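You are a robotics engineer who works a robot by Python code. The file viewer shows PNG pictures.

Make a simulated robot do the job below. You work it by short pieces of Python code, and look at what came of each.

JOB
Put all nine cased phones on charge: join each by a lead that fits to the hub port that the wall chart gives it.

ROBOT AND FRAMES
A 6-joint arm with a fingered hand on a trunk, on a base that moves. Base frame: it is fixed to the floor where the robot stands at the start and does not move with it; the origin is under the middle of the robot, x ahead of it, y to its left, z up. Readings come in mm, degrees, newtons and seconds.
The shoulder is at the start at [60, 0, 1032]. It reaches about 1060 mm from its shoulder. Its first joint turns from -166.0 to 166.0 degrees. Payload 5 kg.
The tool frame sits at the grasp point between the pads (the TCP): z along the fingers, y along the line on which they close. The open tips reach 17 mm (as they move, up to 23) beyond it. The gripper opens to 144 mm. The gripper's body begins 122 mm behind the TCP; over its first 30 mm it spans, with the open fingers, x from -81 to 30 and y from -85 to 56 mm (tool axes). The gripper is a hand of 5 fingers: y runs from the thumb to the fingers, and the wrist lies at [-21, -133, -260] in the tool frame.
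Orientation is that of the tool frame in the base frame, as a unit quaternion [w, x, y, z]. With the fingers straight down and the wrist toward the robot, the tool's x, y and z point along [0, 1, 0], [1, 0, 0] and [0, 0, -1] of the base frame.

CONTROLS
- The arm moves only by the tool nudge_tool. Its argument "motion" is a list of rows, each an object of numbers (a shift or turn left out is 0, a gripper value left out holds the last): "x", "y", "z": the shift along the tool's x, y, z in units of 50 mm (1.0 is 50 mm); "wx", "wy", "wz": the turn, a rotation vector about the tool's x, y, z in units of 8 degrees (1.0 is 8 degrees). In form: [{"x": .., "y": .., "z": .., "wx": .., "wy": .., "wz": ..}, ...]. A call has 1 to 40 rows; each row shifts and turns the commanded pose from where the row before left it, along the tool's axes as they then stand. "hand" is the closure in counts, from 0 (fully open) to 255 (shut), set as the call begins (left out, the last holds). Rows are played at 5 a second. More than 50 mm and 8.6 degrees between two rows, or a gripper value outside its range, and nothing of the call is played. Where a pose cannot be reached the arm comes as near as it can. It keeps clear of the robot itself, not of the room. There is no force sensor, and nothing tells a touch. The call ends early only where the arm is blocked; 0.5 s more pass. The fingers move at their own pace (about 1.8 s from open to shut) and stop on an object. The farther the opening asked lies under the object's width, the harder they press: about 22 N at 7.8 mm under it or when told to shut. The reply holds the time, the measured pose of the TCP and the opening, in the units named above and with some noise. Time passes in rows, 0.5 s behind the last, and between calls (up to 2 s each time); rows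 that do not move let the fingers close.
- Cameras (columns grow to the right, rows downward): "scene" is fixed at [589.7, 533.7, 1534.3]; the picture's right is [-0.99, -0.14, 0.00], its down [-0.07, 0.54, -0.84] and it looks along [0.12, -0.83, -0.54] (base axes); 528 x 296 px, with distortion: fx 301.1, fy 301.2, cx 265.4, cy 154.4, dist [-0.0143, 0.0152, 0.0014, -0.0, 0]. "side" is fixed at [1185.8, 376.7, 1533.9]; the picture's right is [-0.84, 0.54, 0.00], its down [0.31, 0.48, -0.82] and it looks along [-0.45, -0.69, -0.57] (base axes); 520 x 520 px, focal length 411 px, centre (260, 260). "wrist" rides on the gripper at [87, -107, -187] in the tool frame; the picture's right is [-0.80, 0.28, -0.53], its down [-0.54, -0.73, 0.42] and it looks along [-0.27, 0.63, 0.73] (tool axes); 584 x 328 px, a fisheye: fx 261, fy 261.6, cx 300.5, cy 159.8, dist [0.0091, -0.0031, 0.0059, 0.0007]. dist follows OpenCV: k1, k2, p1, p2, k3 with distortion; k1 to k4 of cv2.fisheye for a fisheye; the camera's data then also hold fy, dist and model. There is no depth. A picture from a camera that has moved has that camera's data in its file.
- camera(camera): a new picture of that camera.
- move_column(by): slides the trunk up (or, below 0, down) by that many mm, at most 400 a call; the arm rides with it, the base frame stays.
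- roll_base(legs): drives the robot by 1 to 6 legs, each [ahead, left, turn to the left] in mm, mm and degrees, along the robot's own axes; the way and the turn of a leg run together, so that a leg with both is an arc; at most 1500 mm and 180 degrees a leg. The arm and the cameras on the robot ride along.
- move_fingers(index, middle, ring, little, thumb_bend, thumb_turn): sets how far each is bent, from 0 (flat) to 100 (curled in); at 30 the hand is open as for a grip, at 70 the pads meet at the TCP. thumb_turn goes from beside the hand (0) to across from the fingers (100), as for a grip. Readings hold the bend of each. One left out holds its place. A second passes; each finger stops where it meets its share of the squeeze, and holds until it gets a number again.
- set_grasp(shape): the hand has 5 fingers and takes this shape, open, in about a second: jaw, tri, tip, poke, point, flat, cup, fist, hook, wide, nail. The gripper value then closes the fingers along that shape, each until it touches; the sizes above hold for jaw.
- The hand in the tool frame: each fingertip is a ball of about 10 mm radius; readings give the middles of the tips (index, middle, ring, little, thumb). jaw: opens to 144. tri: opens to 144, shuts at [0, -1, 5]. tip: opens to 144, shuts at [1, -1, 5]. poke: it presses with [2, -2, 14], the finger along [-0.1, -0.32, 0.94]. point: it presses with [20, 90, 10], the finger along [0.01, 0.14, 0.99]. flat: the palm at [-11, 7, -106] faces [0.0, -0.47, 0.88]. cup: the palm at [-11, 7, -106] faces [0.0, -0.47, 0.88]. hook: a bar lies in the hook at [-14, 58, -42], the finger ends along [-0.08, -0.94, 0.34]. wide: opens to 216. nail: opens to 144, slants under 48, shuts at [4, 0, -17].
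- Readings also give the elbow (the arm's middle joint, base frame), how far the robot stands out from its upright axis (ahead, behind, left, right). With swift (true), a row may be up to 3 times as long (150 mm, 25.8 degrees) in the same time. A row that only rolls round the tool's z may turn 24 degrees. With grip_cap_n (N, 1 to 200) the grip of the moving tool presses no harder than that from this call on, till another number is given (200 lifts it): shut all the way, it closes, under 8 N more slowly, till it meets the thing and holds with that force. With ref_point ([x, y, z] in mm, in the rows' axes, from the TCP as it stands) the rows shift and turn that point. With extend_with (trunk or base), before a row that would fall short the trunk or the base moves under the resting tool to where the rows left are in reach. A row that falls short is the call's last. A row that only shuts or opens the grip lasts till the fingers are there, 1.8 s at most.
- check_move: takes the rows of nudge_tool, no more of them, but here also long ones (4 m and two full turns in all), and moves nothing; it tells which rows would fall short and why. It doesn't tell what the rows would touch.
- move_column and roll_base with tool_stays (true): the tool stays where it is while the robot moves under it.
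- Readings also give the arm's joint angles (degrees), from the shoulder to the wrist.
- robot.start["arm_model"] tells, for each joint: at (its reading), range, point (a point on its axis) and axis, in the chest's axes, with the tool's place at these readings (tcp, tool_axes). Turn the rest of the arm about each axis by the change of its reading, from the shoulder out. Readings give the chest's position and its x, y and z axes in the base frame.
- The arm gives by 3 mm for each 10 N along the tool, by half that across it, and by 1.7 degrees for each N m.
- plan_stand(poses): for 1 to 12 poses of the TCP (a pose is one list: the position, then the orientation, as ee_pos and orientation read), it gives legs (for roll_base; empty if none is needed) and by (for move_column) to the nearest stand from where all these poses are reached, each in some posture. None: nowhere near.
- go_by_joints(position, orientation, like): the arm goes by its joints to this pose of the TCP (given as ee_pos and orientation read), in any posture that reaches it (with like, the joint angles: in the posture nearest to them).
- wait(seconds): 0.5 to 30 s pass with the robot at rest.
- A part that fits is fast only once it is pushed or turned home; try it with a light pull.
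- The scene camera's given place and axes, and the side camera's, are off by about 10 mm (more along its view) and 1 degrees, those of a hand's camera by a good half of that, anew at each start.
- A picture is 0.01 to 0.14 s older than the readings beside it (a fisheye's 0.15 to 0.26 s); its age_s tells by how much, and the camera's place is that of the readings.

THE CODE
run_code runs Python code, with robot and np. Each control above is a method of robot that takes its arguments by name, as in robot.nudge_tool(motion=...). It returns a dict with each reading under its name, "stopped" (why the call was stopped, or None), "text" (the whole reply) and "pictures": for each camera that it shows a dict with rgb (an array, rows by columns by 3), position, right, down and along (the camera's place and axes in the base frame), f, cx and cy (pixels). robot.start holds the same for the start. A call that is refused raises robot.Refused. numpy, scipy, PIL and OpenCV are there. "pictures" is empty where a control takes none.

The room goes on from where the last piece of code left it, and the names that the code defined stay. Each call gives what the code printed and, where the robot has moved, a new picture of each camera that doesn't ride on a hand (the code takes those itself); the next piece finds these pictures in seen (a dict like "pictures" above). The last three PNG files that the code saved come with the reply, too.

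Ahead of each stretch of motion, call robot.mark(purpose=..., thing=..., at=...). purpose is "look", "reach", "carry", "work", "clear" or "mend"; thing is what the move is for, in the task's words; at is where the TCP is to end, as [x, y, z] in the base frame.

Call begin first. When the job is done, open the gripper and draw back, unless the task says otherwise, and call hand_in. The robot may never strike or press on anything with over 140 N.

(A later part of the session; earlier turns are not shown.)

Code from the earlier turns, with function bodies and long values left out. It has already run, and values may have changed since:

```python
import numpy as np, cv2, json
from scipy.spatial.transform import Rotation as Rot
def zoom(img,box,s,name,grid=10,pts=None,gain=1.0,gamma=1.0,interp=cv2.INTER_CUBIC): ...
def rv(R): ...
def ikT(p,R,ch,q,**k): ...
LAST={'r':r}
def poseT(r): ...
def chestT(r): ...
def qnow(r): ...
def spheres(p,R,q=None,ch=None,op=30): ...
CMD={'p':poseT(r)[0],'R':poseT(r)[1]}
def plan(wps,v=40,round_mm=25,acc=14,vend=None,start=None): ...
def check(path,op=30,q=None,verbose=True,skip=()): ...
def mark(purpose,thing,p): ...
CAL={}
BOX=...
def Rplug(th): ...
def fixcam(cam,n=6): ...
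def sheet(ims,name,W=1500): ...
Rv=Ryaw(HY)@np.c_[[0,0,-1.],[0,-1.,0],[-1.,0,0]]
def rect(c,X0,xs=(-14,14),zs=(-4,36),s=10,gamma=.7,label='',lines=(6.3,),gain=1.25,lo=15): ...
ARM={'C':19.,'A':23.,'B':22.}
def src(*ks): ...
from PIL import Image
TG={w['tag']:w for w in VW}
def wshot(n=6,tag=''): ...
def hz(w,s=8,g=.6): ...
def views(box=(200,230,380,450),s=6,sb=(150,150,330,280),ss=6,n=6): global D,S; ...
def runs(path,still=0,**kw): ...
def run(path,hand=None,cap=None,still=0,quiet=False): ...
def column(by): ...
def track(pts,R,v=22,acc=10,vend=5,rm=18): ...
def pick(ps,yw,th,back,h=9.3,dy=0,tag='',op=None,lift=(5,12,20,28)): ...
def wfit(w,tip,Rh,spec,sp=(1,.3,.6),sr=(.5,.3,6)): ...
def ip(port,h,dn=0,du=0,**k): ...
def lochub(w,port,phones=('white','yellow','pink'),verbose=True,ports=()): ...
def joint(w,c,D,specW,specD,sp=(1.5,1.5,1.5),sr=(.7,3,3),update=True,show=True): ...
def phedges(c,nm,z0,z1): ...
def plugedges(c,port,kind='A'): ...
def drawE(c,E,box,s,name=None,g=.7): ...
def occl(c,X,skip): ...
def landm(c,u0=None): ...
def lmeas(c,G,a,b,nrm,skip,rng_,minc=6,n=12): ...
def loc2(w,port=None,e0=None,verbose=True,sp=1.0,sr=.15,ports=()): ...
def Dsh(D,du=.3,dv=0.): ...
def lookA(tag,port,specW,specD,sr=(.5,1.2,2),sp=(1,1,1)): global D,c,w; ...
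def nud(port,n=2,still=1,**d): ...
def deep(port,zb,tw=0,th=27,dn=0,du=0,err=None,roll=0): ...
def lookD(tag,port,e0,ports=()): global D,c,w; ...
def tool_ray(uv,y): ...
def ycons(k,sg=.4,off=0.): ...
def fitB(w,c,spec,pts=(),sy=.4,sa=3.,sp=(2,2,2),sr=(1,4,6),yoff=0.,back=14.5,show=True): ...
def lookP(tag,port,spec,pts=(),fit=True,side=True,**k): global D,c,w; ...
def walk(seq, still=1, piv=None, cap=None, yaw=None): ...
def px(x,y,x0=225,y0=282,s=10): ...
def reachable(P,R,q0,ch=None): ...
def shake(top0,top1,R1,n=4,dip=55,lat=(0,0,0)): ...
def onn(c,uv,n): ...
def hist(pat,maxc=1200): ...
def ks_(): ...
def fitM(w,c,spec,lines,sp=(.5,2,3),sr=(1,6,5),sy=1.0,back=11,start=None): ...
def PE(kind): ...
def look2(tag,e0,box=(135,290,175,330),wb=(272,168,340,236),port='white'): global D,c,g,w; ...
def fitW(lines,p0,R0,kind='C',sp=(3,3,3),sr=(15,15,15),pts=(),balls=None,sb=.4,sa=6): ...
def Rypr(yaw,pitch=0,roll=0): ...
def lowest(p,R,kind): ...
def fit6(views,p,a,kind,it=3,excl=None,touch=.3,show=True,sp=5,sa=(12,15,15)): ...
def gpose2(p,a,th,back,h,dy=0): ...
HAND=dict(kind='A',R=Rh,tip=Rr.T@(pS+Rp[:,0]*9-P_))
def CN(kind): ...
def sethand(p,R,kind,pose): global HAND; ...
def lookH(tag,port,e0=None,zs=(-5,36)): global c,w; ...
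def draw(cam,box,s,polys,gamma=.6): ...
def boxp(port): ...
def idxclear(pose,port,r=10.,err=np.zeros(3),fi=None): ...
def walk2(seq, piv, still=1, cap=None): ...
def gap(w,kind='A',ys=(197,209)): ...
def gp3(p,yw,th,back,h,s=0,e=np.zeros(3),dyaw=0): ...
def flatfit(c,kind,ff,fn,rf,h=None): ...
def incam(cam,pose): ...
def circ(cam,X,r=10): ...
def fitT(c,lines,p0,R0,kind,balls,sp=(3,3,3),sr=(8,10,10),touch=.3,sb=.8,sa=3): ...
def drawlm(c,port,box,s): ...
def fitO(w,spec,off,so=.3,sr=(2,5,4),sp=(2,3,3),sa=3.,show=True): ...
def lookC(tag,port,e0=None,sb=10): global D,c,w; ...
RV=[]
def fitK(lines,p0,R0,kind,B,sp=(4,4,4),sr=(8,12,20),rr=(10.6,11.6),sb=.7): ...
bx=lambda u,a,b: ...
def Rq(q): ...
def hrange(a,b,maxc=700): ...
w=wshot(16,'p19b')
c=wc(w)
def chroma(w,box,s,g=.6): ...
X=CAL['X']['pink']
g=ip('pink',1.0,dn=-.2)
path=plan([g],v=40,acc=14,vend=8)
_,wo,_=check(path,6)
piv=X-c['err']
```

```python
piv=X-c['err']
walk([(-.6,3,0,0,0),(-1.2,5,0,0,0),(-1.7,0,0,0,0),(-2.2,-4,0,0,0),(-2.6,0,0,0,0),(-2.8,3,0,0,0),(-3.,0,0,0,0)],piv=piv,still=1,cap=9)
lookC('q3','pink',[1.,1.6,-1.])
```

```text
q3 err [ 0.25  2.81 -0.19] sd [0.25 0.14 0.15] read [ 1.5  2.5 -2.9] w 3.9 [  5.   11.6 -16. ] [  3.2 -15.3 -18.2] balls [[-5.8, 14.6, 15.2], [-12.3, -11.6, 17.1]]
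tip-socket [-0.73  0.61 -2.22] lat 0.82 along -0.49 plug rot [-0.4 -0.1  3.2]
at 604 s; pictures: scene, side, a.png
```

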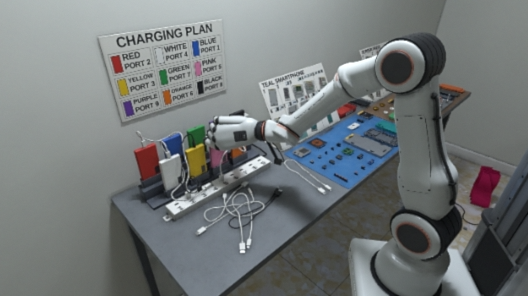

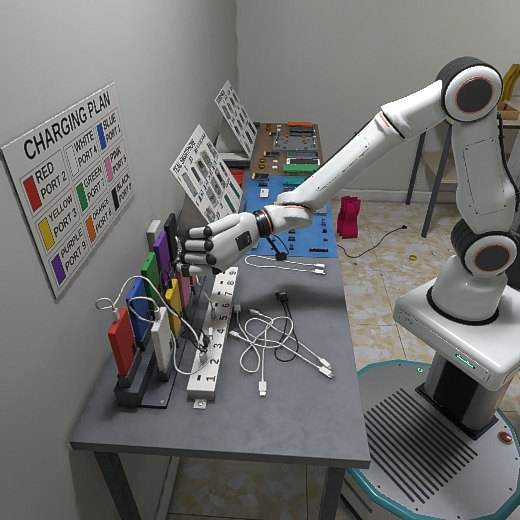

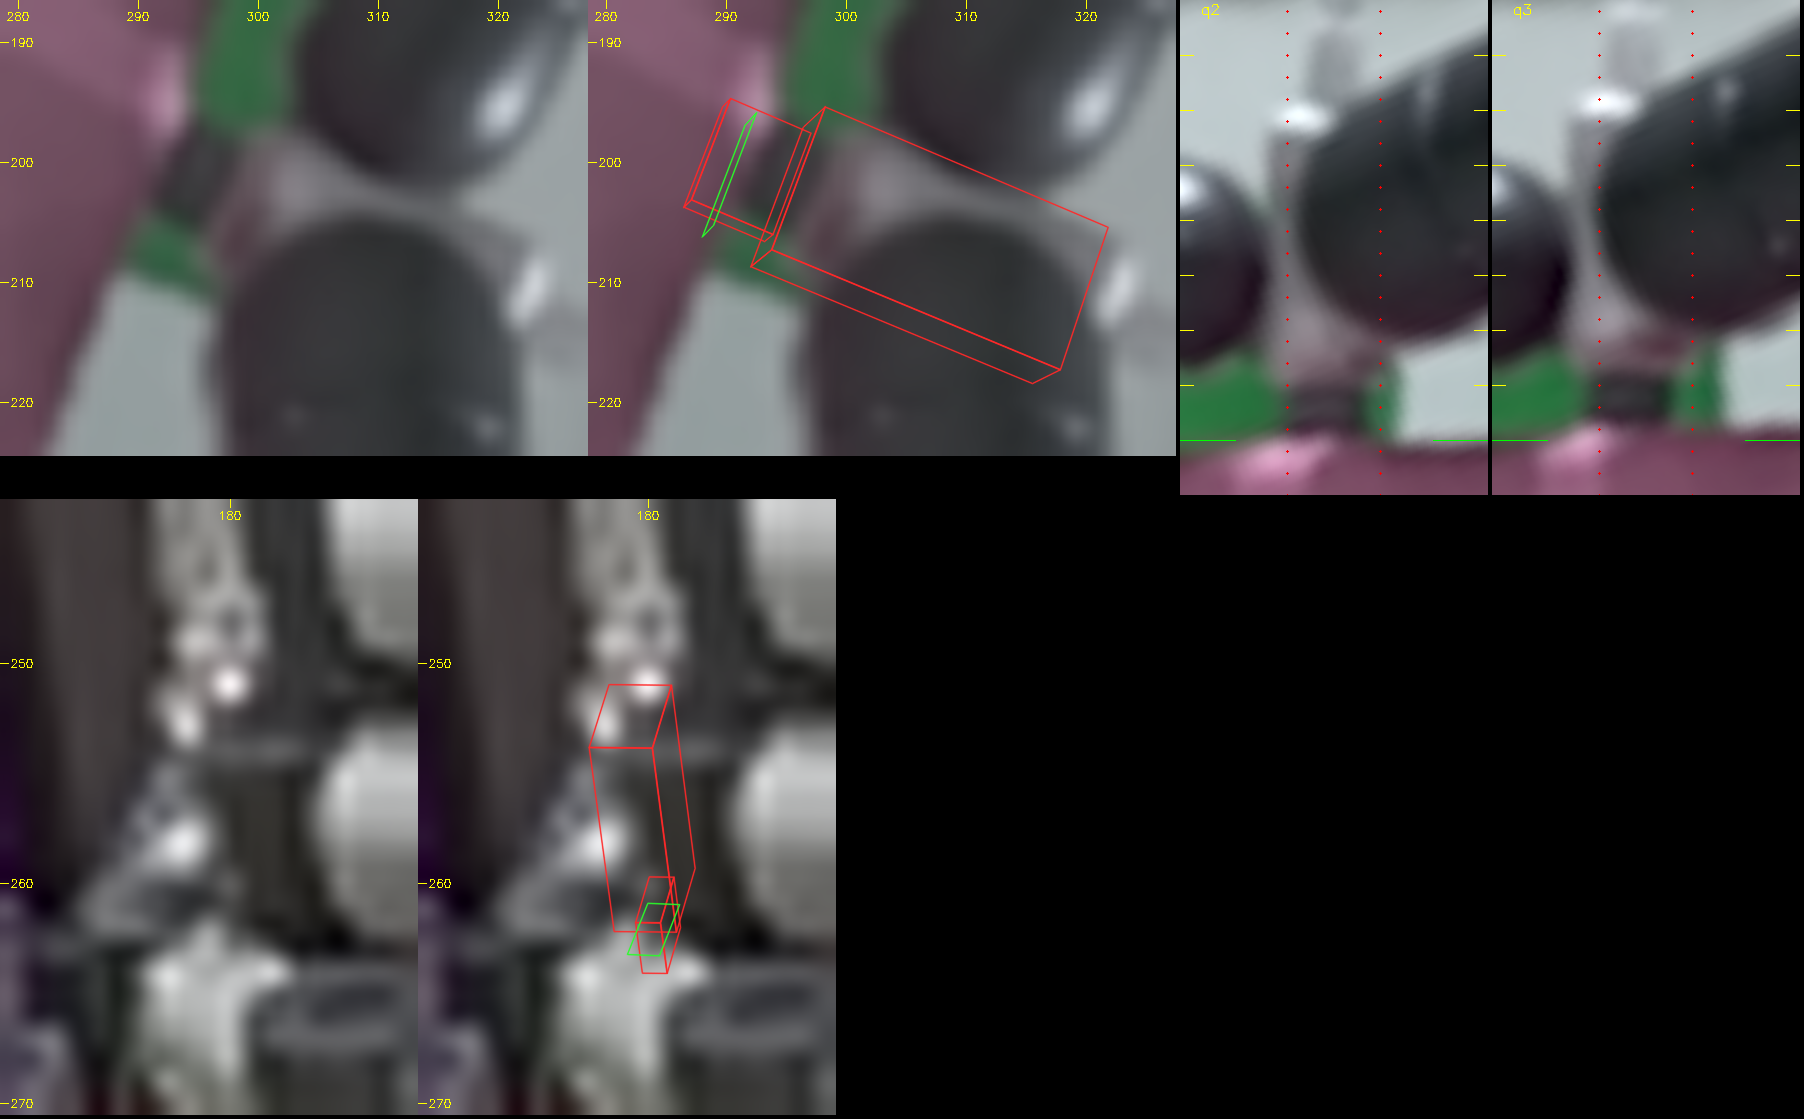

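```python
ims=[]
for t,port,e in [('p2','pink',[.4,1.4,-3.6]),('p3','pink',[1.1,1,-1.6]),('p4','pink',[2,.9,-2.6]),('p5','pink',[1.2,1.4,-1.9]),('q1','pink',[.8,1.8,-4.1]),('q2','pink',[1,2,-3]),('q3','pink',[1,2,-2]),('w6','white',[-1.3,.6,-.4]),('w8','white',[-.9,.9,-1.1]),('w9','white',[-.7,.8,.2]),('w10','white',[-1.7,.8,1.5]),('w12','white',[.1,1,-2])]:
    cc=loc2(TG[t],port,e0=np.array(e,float),verbose=(t=='q3')); print(t,cc['err'].round(1)); ims.append(rect(cc,CAL['X'][port],zs=(-4,34),xs=(-11,11),s=14,gain=1.5,label=t,lines=(4.2,)))
sheet(ims,'a.png',1900)
```

```text
p2 [ 0.4  1.4 -3.6]
p3 [ 1.2  1.  -1.6]
p4 [ 2.1  1.  -2.6]
p5 [ 1.3  1.4 -1.9]
q1 [ 0.9  1.8 -4.1]
q2 [ 1.  2. -3.]
loc-cmd [ 0.23  2.82 -0.18] [-0.39 -0.15  1.16] read-cmd [ 1.32  1.81 -2.81] sd [0.25 0.14 0.15] {'redL1': 0.3, 'redR1': -0.1, 'redT': 0.3, 'blueL1': 0.2, 'blueT': 0.6, 'greenL0': 0.5, 'greenL1': 0.1, 'purpleR1': -0.3, 'purpleT': 0.3, 'blackL1': 0.9, 'whiteR0': -0.3, 'whiteR1': -0.4, 'whiteT': -0.3, 'yellowL0': 0.6, 'yellowR0': 0.2, 'yellowR1': 0.6, 'yellowT': -0.9, 'pinkL0': -0.4, 'pinkL1': -1.0, 'pinkR0': -0.1, 'pinkR1': 0.4, 'pinkT': -1.0, 'orangeL0': -0.5, 'orangeL1': -0.2, 'orangeR0': -1.1, 'h5bF': -0.5, 'h5bN': -0.4, 'hub100': 0.2, 'hub180': 0.1, 'hub260': -0.0, 'hub340': -0.1} {}
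q3 [ 0.2  2.8 -0.2]
w6 [-1.4  0.6 -0.4]
w8 [-1.   0.8 -1. ]
w9 [-1.1  0.3  0.1]
w10 [-1.8  0.7  1.5]
w12 [ 0.1  1.  -1.9]
at 604 s; pictures: a.png
```

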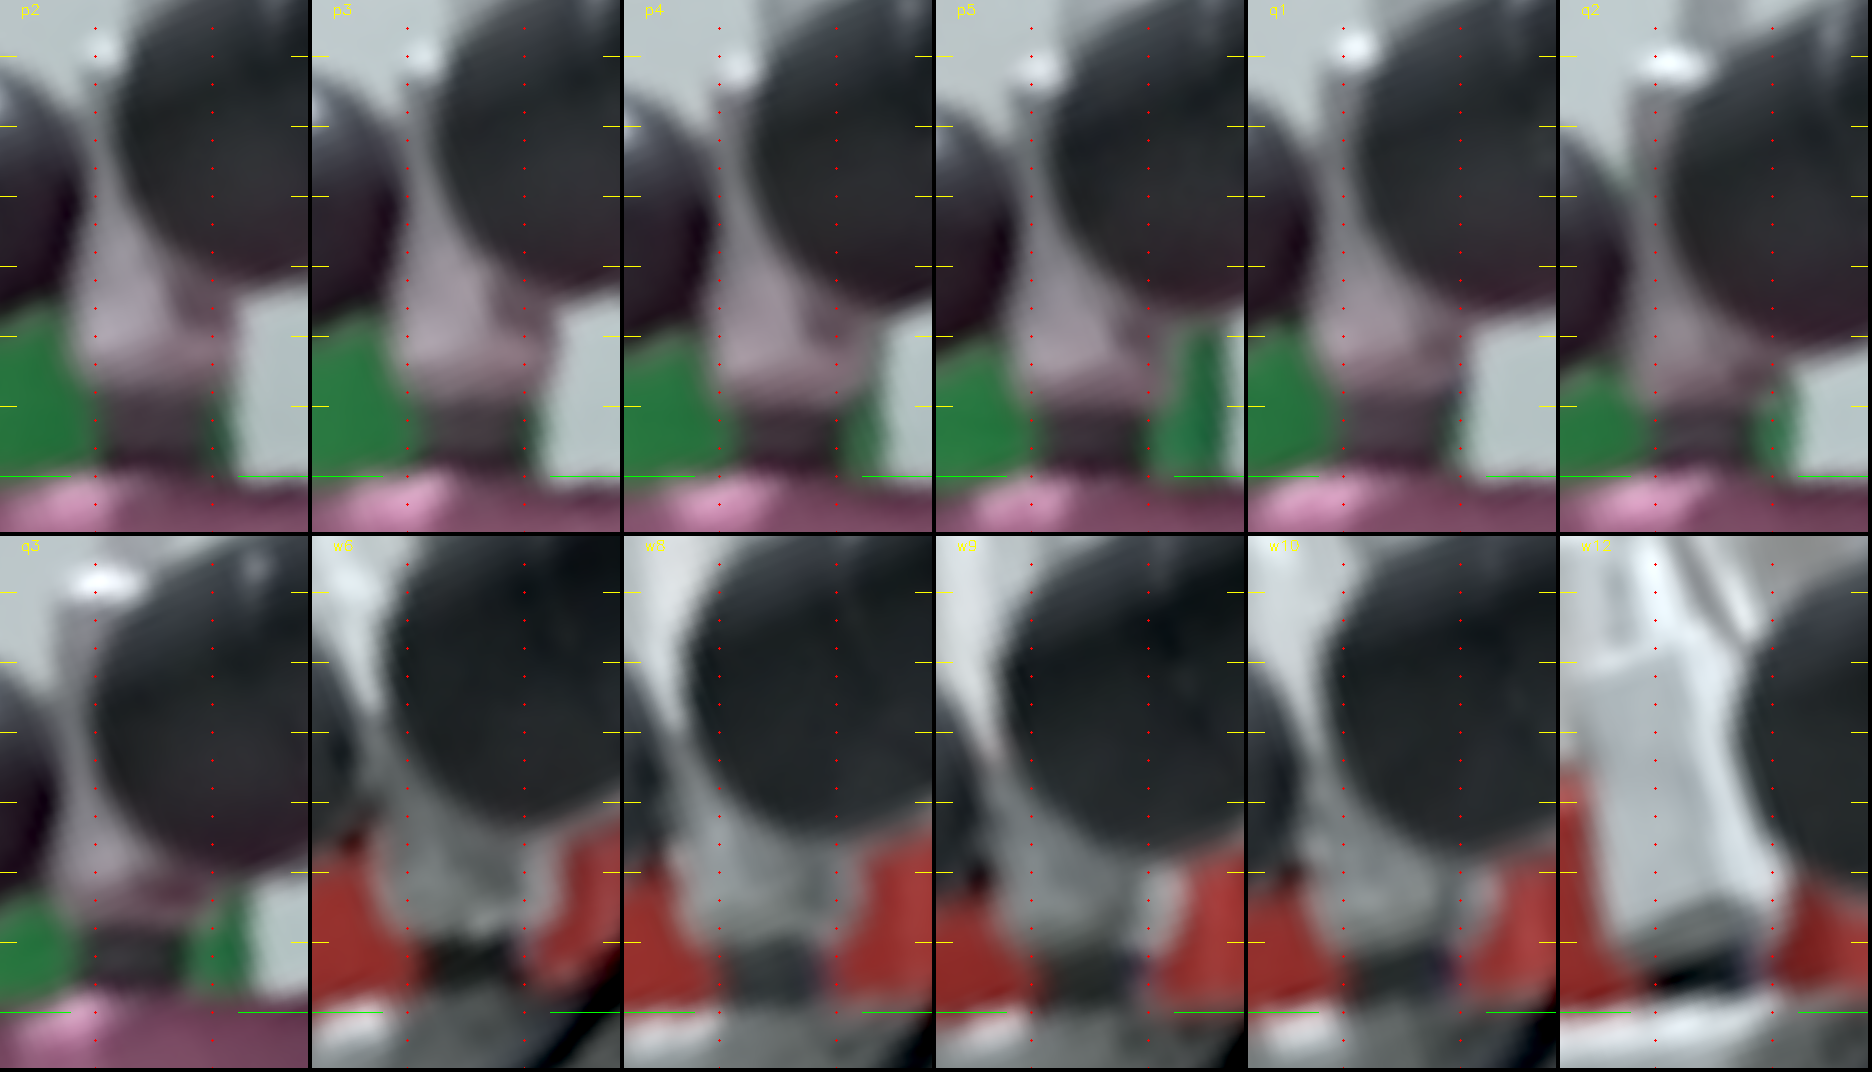

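```python
e=np.array([.8,2.0,-1.6]); piv=X-e
walk([(.8,-3,0,0,0),(1.1,-7,0,0,-.2),(1.0,-11,0,0,-.3),(.5,-13,0,0,-.3),(0,-10,0,0,-.3)],piv=piv,still=1)
def lookP2(tag,port,e0,n=16):
    global w,c
    w=wshot(n,tag); c=loc2(w,port,e0=np.array(e0,float),verbose=False); ft=np.array(LAST['r']['fingertips']); P_,Rr=c['pose']
    print(tag,'err',c['err'].round(2),'read',(poseT(LAST['r'])[0]-CMD['p']).round(1),'w',LAST['r']['gripper_width'],ft[0],ft[4],'balls',(ft[[0,4]]@Rr.T+P_-CAL['X'][port]).round(1).tolist(),'sock in hand',(Rr.T@(CAL['X'][port]-P_)).round(1))
    RV.append(rect(c,CAL['X'][port],zs=(-5,40),s=14,gain=1.5,label=tag,lines={'C':(4.2,),'A':(6.3,),'B':(2.4,)}[HAND['kind']])); sheet(RV[-4:],'a.png',1900)
RV[-2:]=[rect(loc2(TG[t],'pink',e0=np.array([1,2,-2.5]),verbose=False),X,zs=(-5,40),s=14,gain=1.5,label=t,lines=(4.2,)) for t in('q2','q3')]
lookP2('q4','pink',[1,2,-2.5]); D=fixcam('side',20); zoom(D['avg'],(166,236,196,272),24,'b.png',grid=2,gamma=.7);
```

```text
q4 err [ 2.37  2.07 -1.69] read [ 1.9  0.9 -4. ] w 4.0 [  5.   11.6 -16. ] [  3.2 -15.3 -18.2] balls [[-0.8, 14.6, 13.8], [-12.3, -9.8, 15.6]] sock in hand [16.6 -1.9 -6.7]
at 606 s; pictures: scene, side, a.png, b.png
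```

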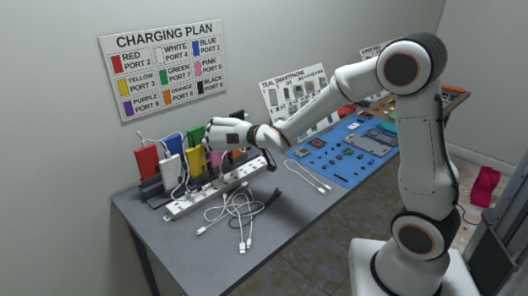

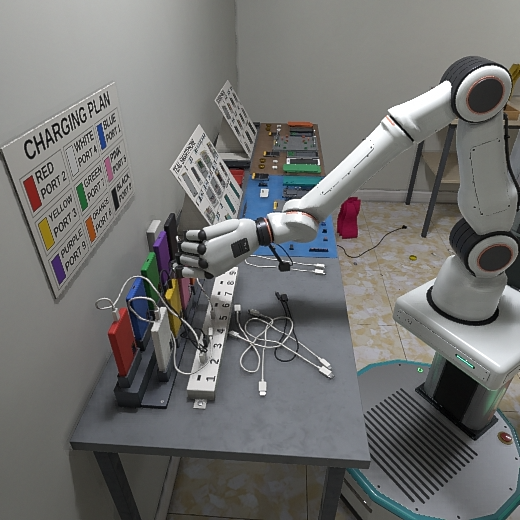

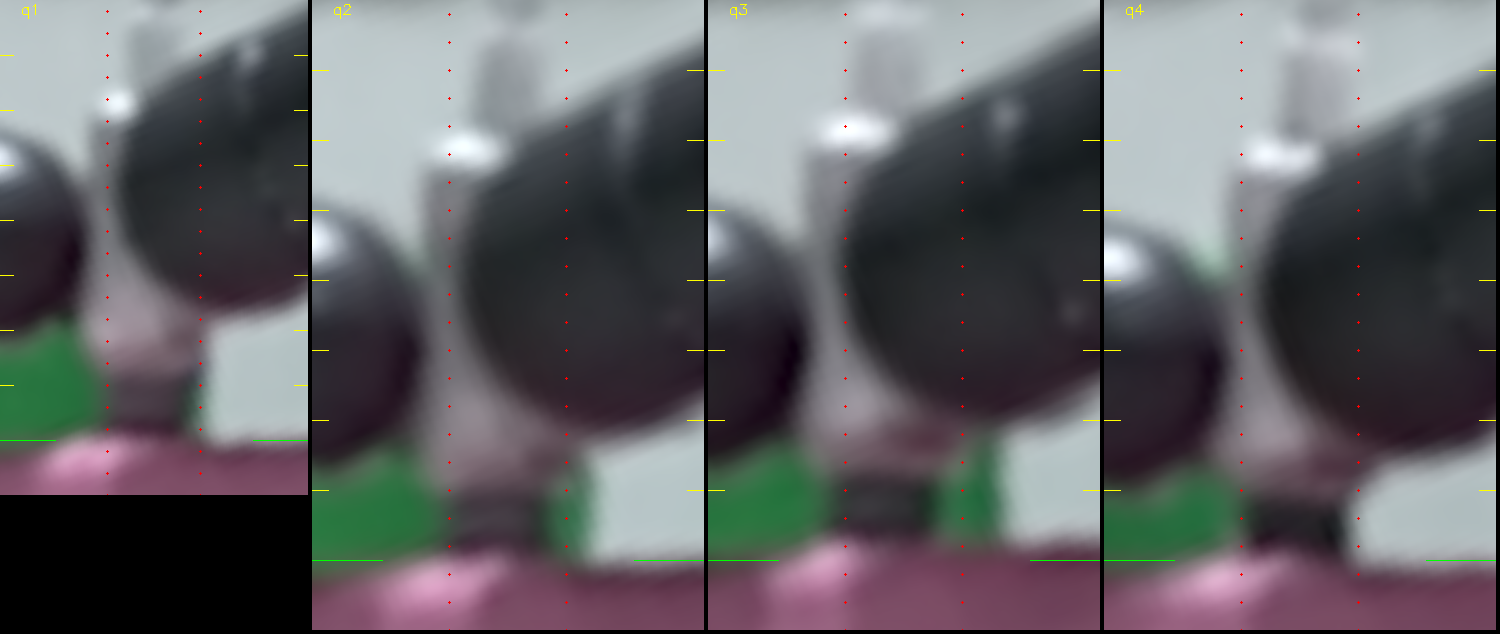

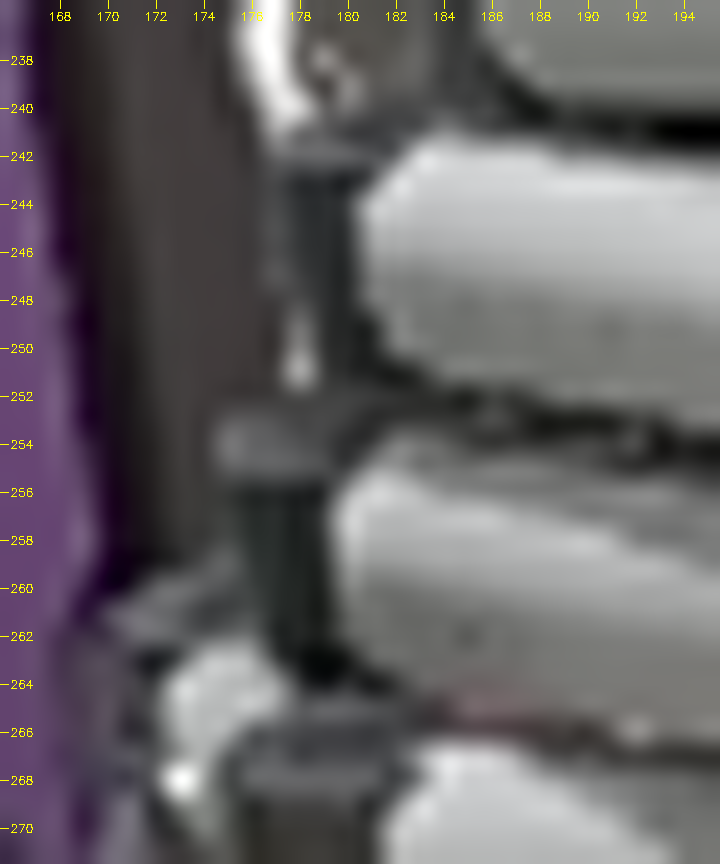

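```python
piv=X-c['err']
walk([(-.3,3,0,-.8,0),(-.7,6,0,-1.4,0),(-1.0,2,0,-1.6,0),(-1.3,-3,0,-1.0,0),(-1.6,1,0,-.6,0),(-1.8,5,0,-1.0,0),(-1.9,2,0,-1.2,0)],piv=piv,still=1,cap=12)
lookP2('q5','pink',[2,2,-1.]); D=fixcam('side',20); zoom(D['avg'],(166,236,196,272),24,'b.png',grid=2,gamma=.7);
```

```text
q5 err [ 2.36  2.75 -0.14] read [ 0.8  1.8 -2. ] w 3.1 [  4.2  11.4 -14.8] [  2.9 -13.5 -18.8] balls [[-1.8, 14.2, 13.9], [-12.9, -8.4, 15.6]] sock in hand [16.  -1.8 -5.6]
at 607 s; pictures: scene, side, a.png, b.png
```

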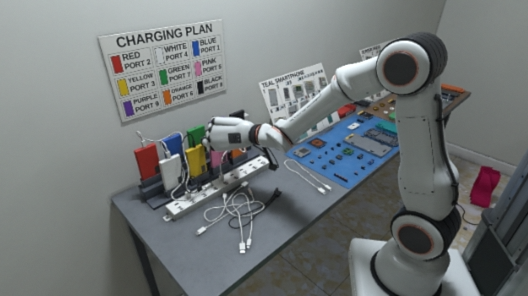

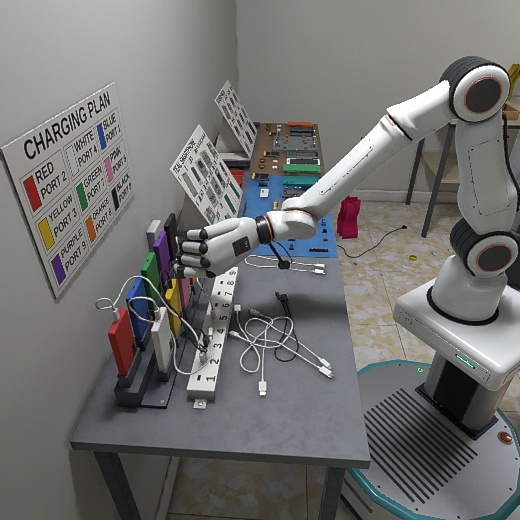

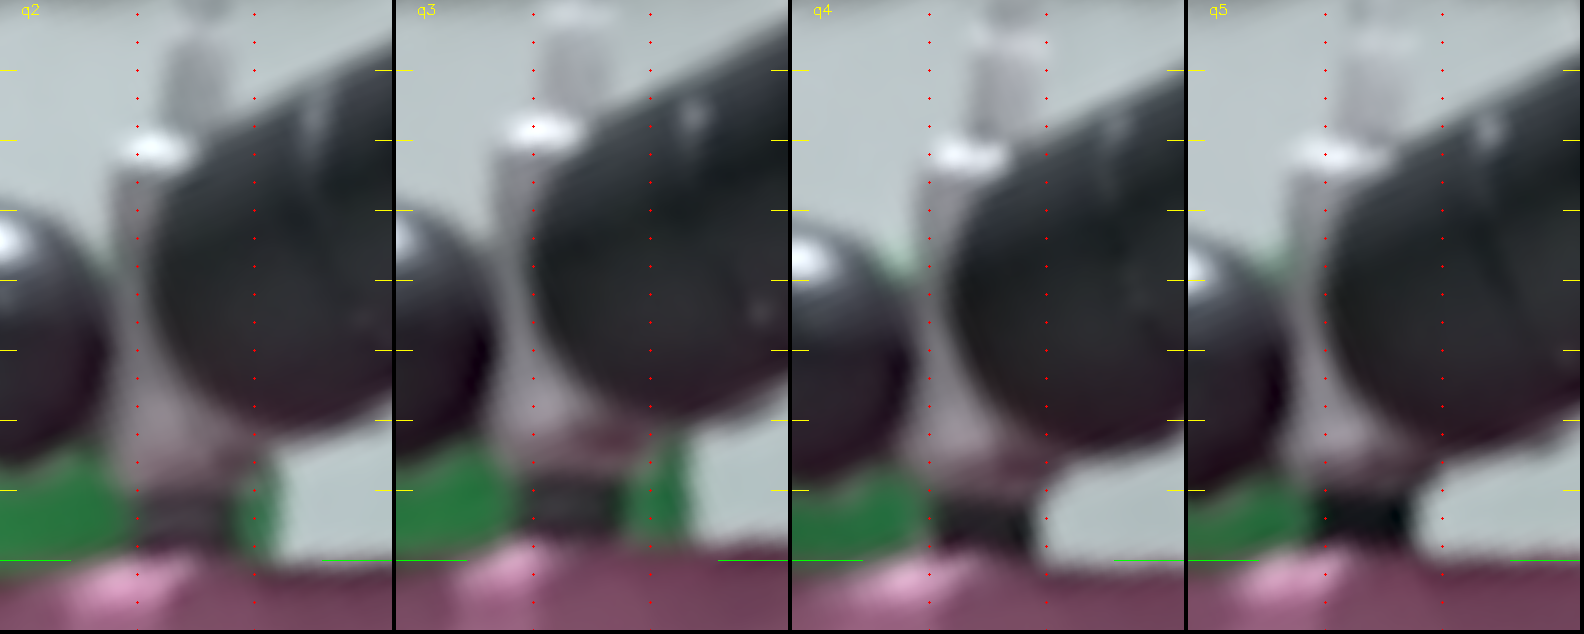

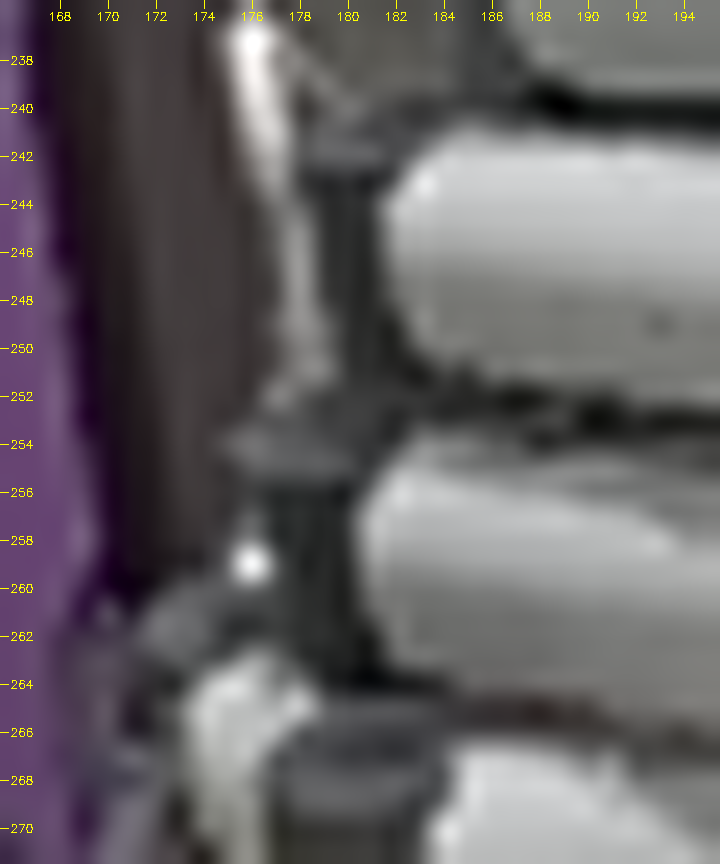

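```python
walk([(1.5,0,0,.2,.2),(2.8,0,0,.4,.4)],piv=piv,still=0)
run([(CMD['p']+[0,0,1.5],CMD['R']),(CMD['p']+[0,0,3.],CMD['R'])],hand=220,cap=5,still=1,quiet=True)
lookP2('q6','pink',[1,2,-3.8]); D=fixcam('side',20); zoom(D['avg'],(156,226,206,282),18,'b.png',grid=2,gamma=.7); Image.fromarray(hz(w,12,.7)).save('c.png')
```

```text
q6 err [ 0.94  2.7  -3.86] read [ 1.1  2.  -4.6] w 16.1 [  4.8  20.  -15.2] [  3.2 -21.9 -16.7] balls [[-0.3, 23.1, 15.9], [-14.8, -16.3, 16.8]] sock in hand [17.7 -2.1 -3.8]
at 609 s; pictures: scene, side, a.png, b.png, c.png
```

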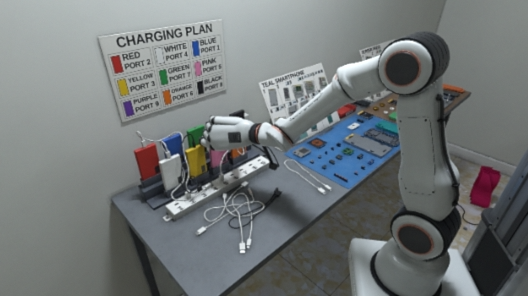

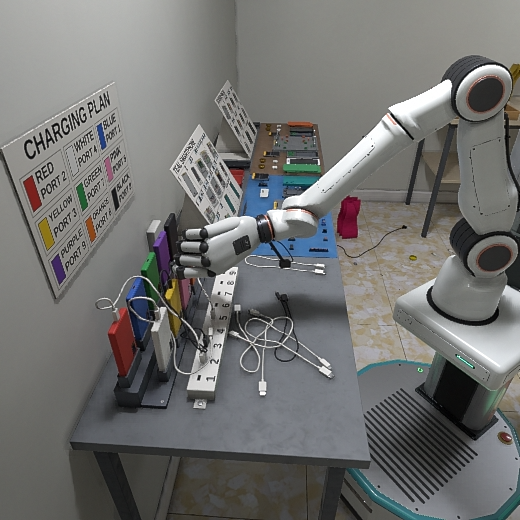

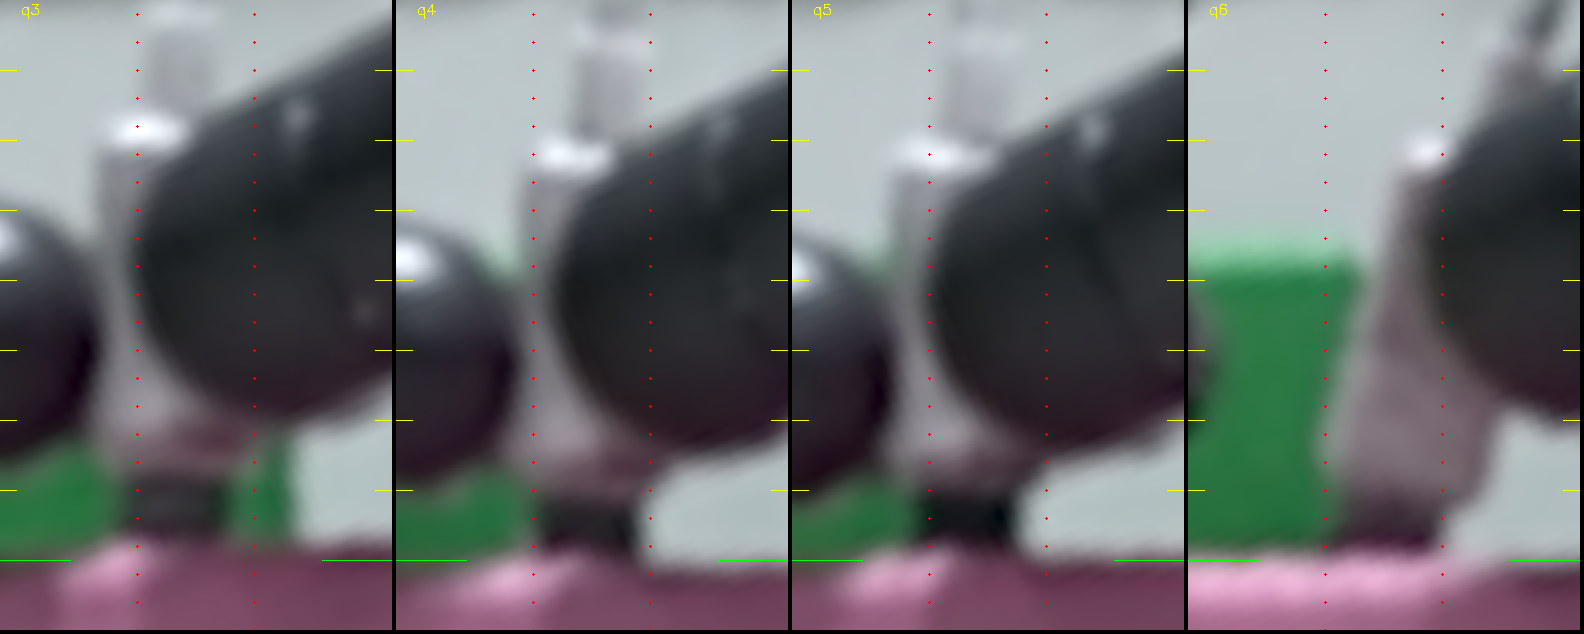

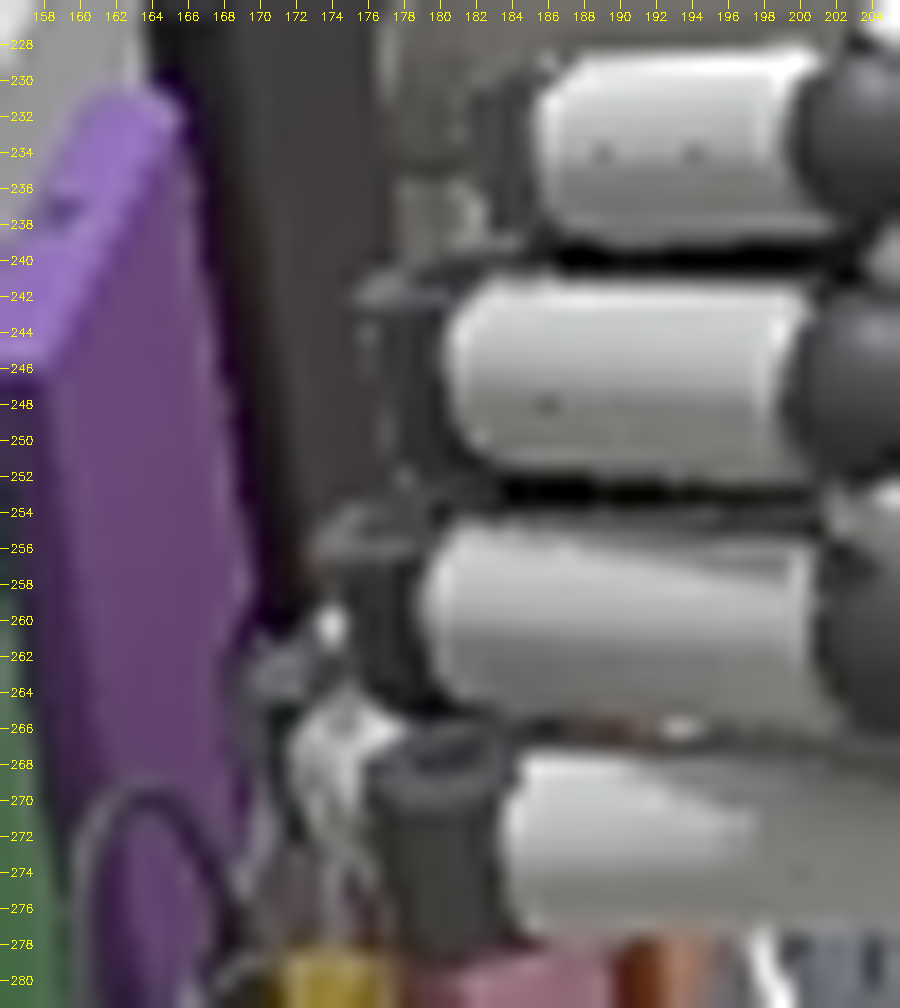

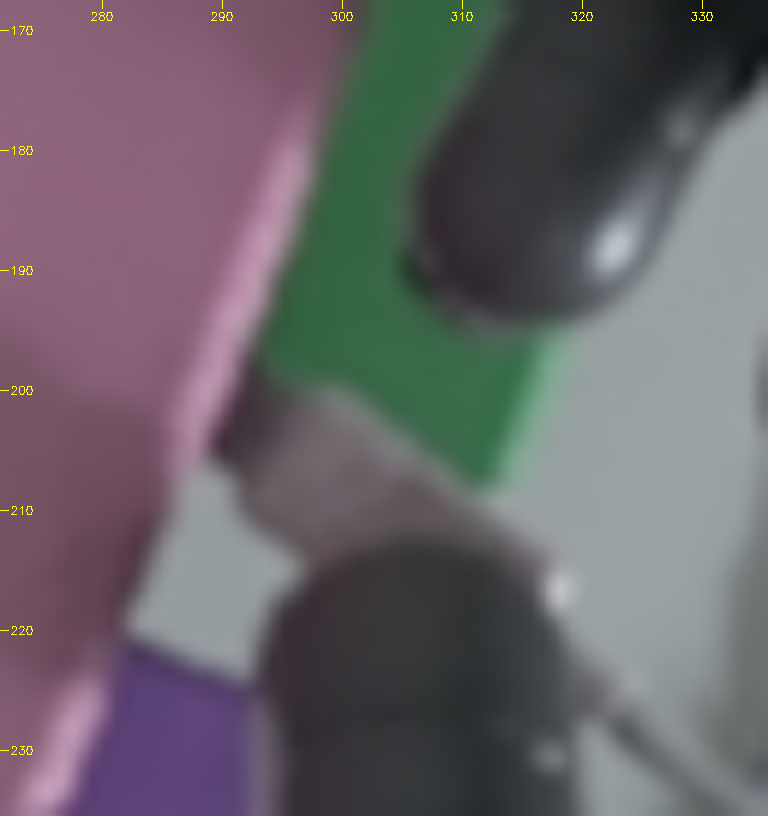

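```python
c6=c; e=np.array([.3,1.8,-3.4])
g0=deep('pink',18.5,tw=-10,th=16,dn=-4,du=-3,err=e,roll=3); g=deep('pink',19.5,tw=2,th=16,dn=3,du=-3.5,err=e,roll=8)
path=plan([g0,g],v=30,acc=12,vend=8,round_mm=4); _,wo,_=check(path,19)
ft=np.array(LAST['r']['fingertips'])
for p,R in path: print((ft[[0,4]]@R.T+p+e-X).round(1).tolist())
assert min(wo[k][0] for k in('front','back'))>1
mark('reach','phone plug standing in the pink phone (deeper grip)',g[0]); run(path,still=1,quiet=True)
lookP2('q7','pink',e); D=fixcam('side',20); zoom(D['avg'],(156,226,206,282),18,'b.png',grid=2,gamma=.7); sheet([hz(TG['q6'],13,.7),hz(w,13,.7)],'c.png',1900)
```

```text
rows 7 ikerr 0.0 qend [ 49.  21. 114. -49. -69. -13.] qmin [ 37.  13. 114. -49. -69. -46.] qmax [ 49.  21. 124. -20. -47. -13.] dq [3. 2. 2. 9. 5. 8.]
  clear {'front': (-1.7, 14, 6), 'back': (35.4, 11, 6)}
[[-0.4, 21.2, 16.5], [-14.2, -18.4, 17.3]]
[[0.2, 19.1, 17.1], [-11.2, -21.3, 17.5]]
[[1.0, 16.5, 17.9], [-7.4, -24.6, 17.6]]
[[1.9, 16.6, 18.9], [-3.6, -24.9, 17.4]]
[[2.9, 16.7, 19.8], [0.3, -25.1, 17.1]]
[[3.6, 16.6, 20.4], [2.9, -25.2, 16.8]]
[[3.8, 16.6, 20.6], [4.0, -25.2, 16.8]]
Traceback (most recent call last):
  File "code459", line 6, in <module>
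    assert min(wo[k][0] for k in('front','back'))>1
           ^^^^^^^^^^^^^^^^^^^^^^^^^^^^^^^^^^^^^^^^
AssertionError
at 609 s; pictures: none, as the robot has not moved
```

```python
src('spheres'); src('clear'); print(BOX)
ch=chestT(LAST['r']); q,_,_=ikT(*g,ch,qnow(LAST['r'])); sp=spheres(*g,q,ch,19); print(type(sp)); print(np.round(np.c_[sp[0]-X,sp[1]][:18],1) if isinstance(sp,tuple) else sp)
```

```text
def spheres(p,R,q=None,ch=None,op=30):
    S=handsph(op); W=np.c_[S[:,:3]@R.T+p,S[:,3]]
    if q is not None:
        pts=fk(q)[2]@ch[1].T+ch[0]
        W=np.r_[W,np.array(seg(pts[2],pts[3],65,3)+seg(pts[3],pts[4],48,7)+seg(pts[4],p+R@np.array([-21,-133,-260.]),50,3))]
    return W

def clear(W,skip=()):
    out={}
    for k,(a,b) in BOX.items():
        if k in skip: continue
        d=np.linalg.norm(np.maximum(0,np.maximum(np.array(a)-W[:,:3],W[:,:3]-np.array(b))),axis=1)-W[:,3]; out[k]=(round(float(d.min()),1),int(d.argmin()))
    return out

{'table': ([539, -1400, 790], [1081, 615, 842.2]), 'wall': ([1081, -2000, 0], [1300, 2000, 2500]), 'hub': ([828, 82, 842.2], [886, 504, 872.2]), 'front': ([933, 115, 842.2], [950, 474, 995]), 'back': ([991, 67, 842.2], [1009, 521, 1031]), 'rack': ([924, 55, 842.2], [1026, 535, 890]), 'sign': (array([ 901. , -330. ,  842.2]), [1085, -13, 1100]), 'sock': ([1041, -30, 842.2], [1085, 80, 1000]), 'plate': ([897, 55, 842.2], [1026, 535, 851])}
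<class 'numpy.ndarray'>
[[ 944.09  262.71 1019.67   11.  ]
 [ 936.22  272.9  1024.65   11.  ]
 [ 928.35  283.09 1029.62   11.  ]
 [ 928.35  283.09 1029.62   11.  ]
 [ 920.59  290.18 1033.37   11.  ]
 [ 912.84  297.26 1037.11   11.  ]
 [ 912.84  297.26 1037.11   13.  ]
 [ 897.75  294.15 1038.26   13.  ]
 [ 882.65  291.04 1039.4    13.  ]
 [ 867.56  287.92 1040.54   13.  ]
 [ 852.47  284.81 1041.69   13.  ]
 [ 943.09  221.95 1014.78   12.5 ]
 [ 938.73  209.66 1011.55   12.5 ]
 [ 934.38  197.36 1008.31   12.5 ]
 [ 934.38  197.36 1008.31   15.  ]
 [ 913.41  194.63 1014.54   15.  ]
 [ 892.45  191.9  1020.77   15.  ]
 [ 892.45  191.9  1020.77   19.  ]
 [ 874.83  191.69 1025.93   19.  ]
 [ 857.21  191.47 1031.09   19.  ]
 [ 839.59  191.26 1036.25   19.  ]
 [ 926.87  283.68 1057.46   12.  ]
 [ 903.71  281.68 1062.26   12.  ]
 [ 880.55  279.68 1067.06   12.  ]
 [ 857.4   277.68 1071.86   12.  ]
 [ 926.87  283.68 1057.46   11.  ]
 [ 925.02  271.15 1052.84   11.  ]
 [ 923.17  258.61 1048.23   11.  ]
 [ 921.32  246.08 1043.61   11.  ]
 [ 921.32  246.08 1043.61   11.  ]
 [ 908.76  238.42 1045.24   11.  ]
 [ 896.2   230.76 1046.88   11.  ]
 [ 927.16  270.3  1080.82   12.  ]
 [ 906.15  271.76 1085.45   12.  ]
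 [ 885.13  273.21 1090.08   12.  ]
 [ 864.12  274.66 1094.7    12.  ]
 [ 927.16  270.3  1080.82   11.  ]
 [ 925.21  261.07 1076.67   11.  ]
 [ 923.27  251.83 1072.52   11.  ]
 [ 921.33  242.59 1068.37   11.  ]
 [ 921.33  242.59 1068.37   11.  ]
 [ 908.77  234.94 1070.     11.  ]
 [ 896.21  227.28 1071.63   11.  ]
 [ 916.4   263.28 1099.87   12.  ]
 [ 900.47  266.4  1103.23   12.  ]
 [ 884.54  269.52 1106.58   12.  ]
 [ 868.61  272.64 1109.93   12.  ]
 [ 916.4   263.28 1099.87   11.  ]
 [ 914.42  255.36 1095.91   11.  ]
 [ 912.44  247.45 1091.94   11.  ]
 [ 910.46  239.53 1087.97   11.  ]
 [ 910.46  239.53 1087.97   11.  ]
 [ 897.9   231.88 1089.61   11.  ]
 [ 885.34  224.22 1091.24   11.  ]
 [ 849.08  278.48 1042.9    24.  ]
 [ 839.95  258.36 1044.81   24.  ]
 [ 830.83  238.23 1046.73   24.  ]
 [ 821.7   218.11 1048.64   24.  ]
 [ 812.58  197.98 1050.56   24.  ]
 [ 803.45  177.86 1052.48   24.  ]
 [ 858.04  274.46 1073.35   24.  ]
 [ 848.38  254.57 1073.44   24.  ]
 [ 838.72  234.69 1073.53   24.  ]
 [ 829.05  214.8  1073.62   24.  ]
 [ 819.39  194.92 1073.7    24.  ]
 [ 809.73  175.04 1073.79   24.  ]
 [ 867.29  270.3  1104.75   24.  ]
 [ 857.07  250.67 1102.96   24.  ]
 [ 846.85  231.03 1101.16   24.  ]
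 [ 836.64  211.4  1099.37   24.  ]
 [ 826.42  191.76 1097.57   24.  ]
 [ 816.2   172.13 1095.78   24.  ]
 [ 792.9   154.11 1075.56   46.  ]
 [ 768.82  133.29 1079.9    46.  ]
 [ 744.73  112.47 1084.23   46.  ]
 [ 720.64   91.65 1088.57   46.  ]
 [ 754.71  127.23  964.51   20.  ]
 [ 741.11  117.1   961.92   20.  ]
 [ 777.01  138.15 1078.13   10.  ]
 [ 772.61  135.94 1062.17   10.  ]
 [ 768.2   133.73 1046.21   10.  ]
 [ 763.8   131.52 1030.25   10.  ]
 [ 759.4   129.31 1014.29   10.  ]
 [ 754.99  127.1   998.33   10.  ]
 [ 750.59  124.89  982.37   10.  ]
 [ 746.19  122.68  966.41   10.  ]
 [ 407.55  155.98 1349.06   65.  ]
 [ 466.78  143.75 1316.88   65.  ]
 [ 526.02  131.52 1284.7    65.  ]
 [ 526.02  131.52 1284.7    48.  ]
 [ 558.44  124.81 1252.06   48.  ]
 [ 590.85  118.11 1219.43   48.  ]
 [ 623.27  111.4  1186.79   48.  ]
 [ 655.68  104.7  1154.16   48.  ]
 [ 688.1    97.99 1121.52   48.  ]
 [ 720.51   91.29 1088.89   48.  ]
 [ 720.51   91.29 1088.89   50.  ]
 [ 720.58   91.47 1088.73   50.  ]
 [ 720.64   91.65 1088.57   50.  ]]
at 609 s; pictures: none, as the robot has not moved
```

```python
g0=deep('pink',19,tw=-10,th=16,dn=-4,du=-3,err=e,roll=2); g=deep('pink',20,tw=2,th=16,dn=3,du=-3.5,err=e,roll=4)
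path=plan([g0,g],v=30,acc=12,vend=8,round_mm=4); _,wo,_=check(path,19)
assert min(wo[k][0] for k in('front','back'))>1
mark('reach','phone plug standing in the pink phone (deeper grip)',g[0]); run(path,still=1,quiet=True)
lookP2('q7','pink',e); D=fixcam('side',20); zoom(D['avg'],(156,226,206,282),18,'b.png',grid=2,gamma=.7); sheet([hz(TG['q6'],13,.7),hz(w,13,.7)],'c.png',1900)
```

```text
rows 7 ikerr 0.0 qend [ 48.  20. 114. -52. -65. -16.] qmin [ 37.  13. 114. -52. -65. -46.] qmax [ 48.  20. 124. -20. -47. -16.] dq [3. 2. 2. 9. 5. 8.]
  clear {'front': (1.9, 14, 6), 'back': (35.4, 11, 6)}
q7 err [ 0.81  2.35 -4.15] read [ 1.6  0.6 -5.9] w 21.0 [  4.1  20.6 -16.4] [  3.2 -21.9 -16.7] balls [[3.4, 17.6, 20.2], [4.6, -24.8, 18.2]] sock in hand [ 23.3   1.8 -14.7]
at 611 s; pictures: scene, side, a.png, b.png, c.png
```

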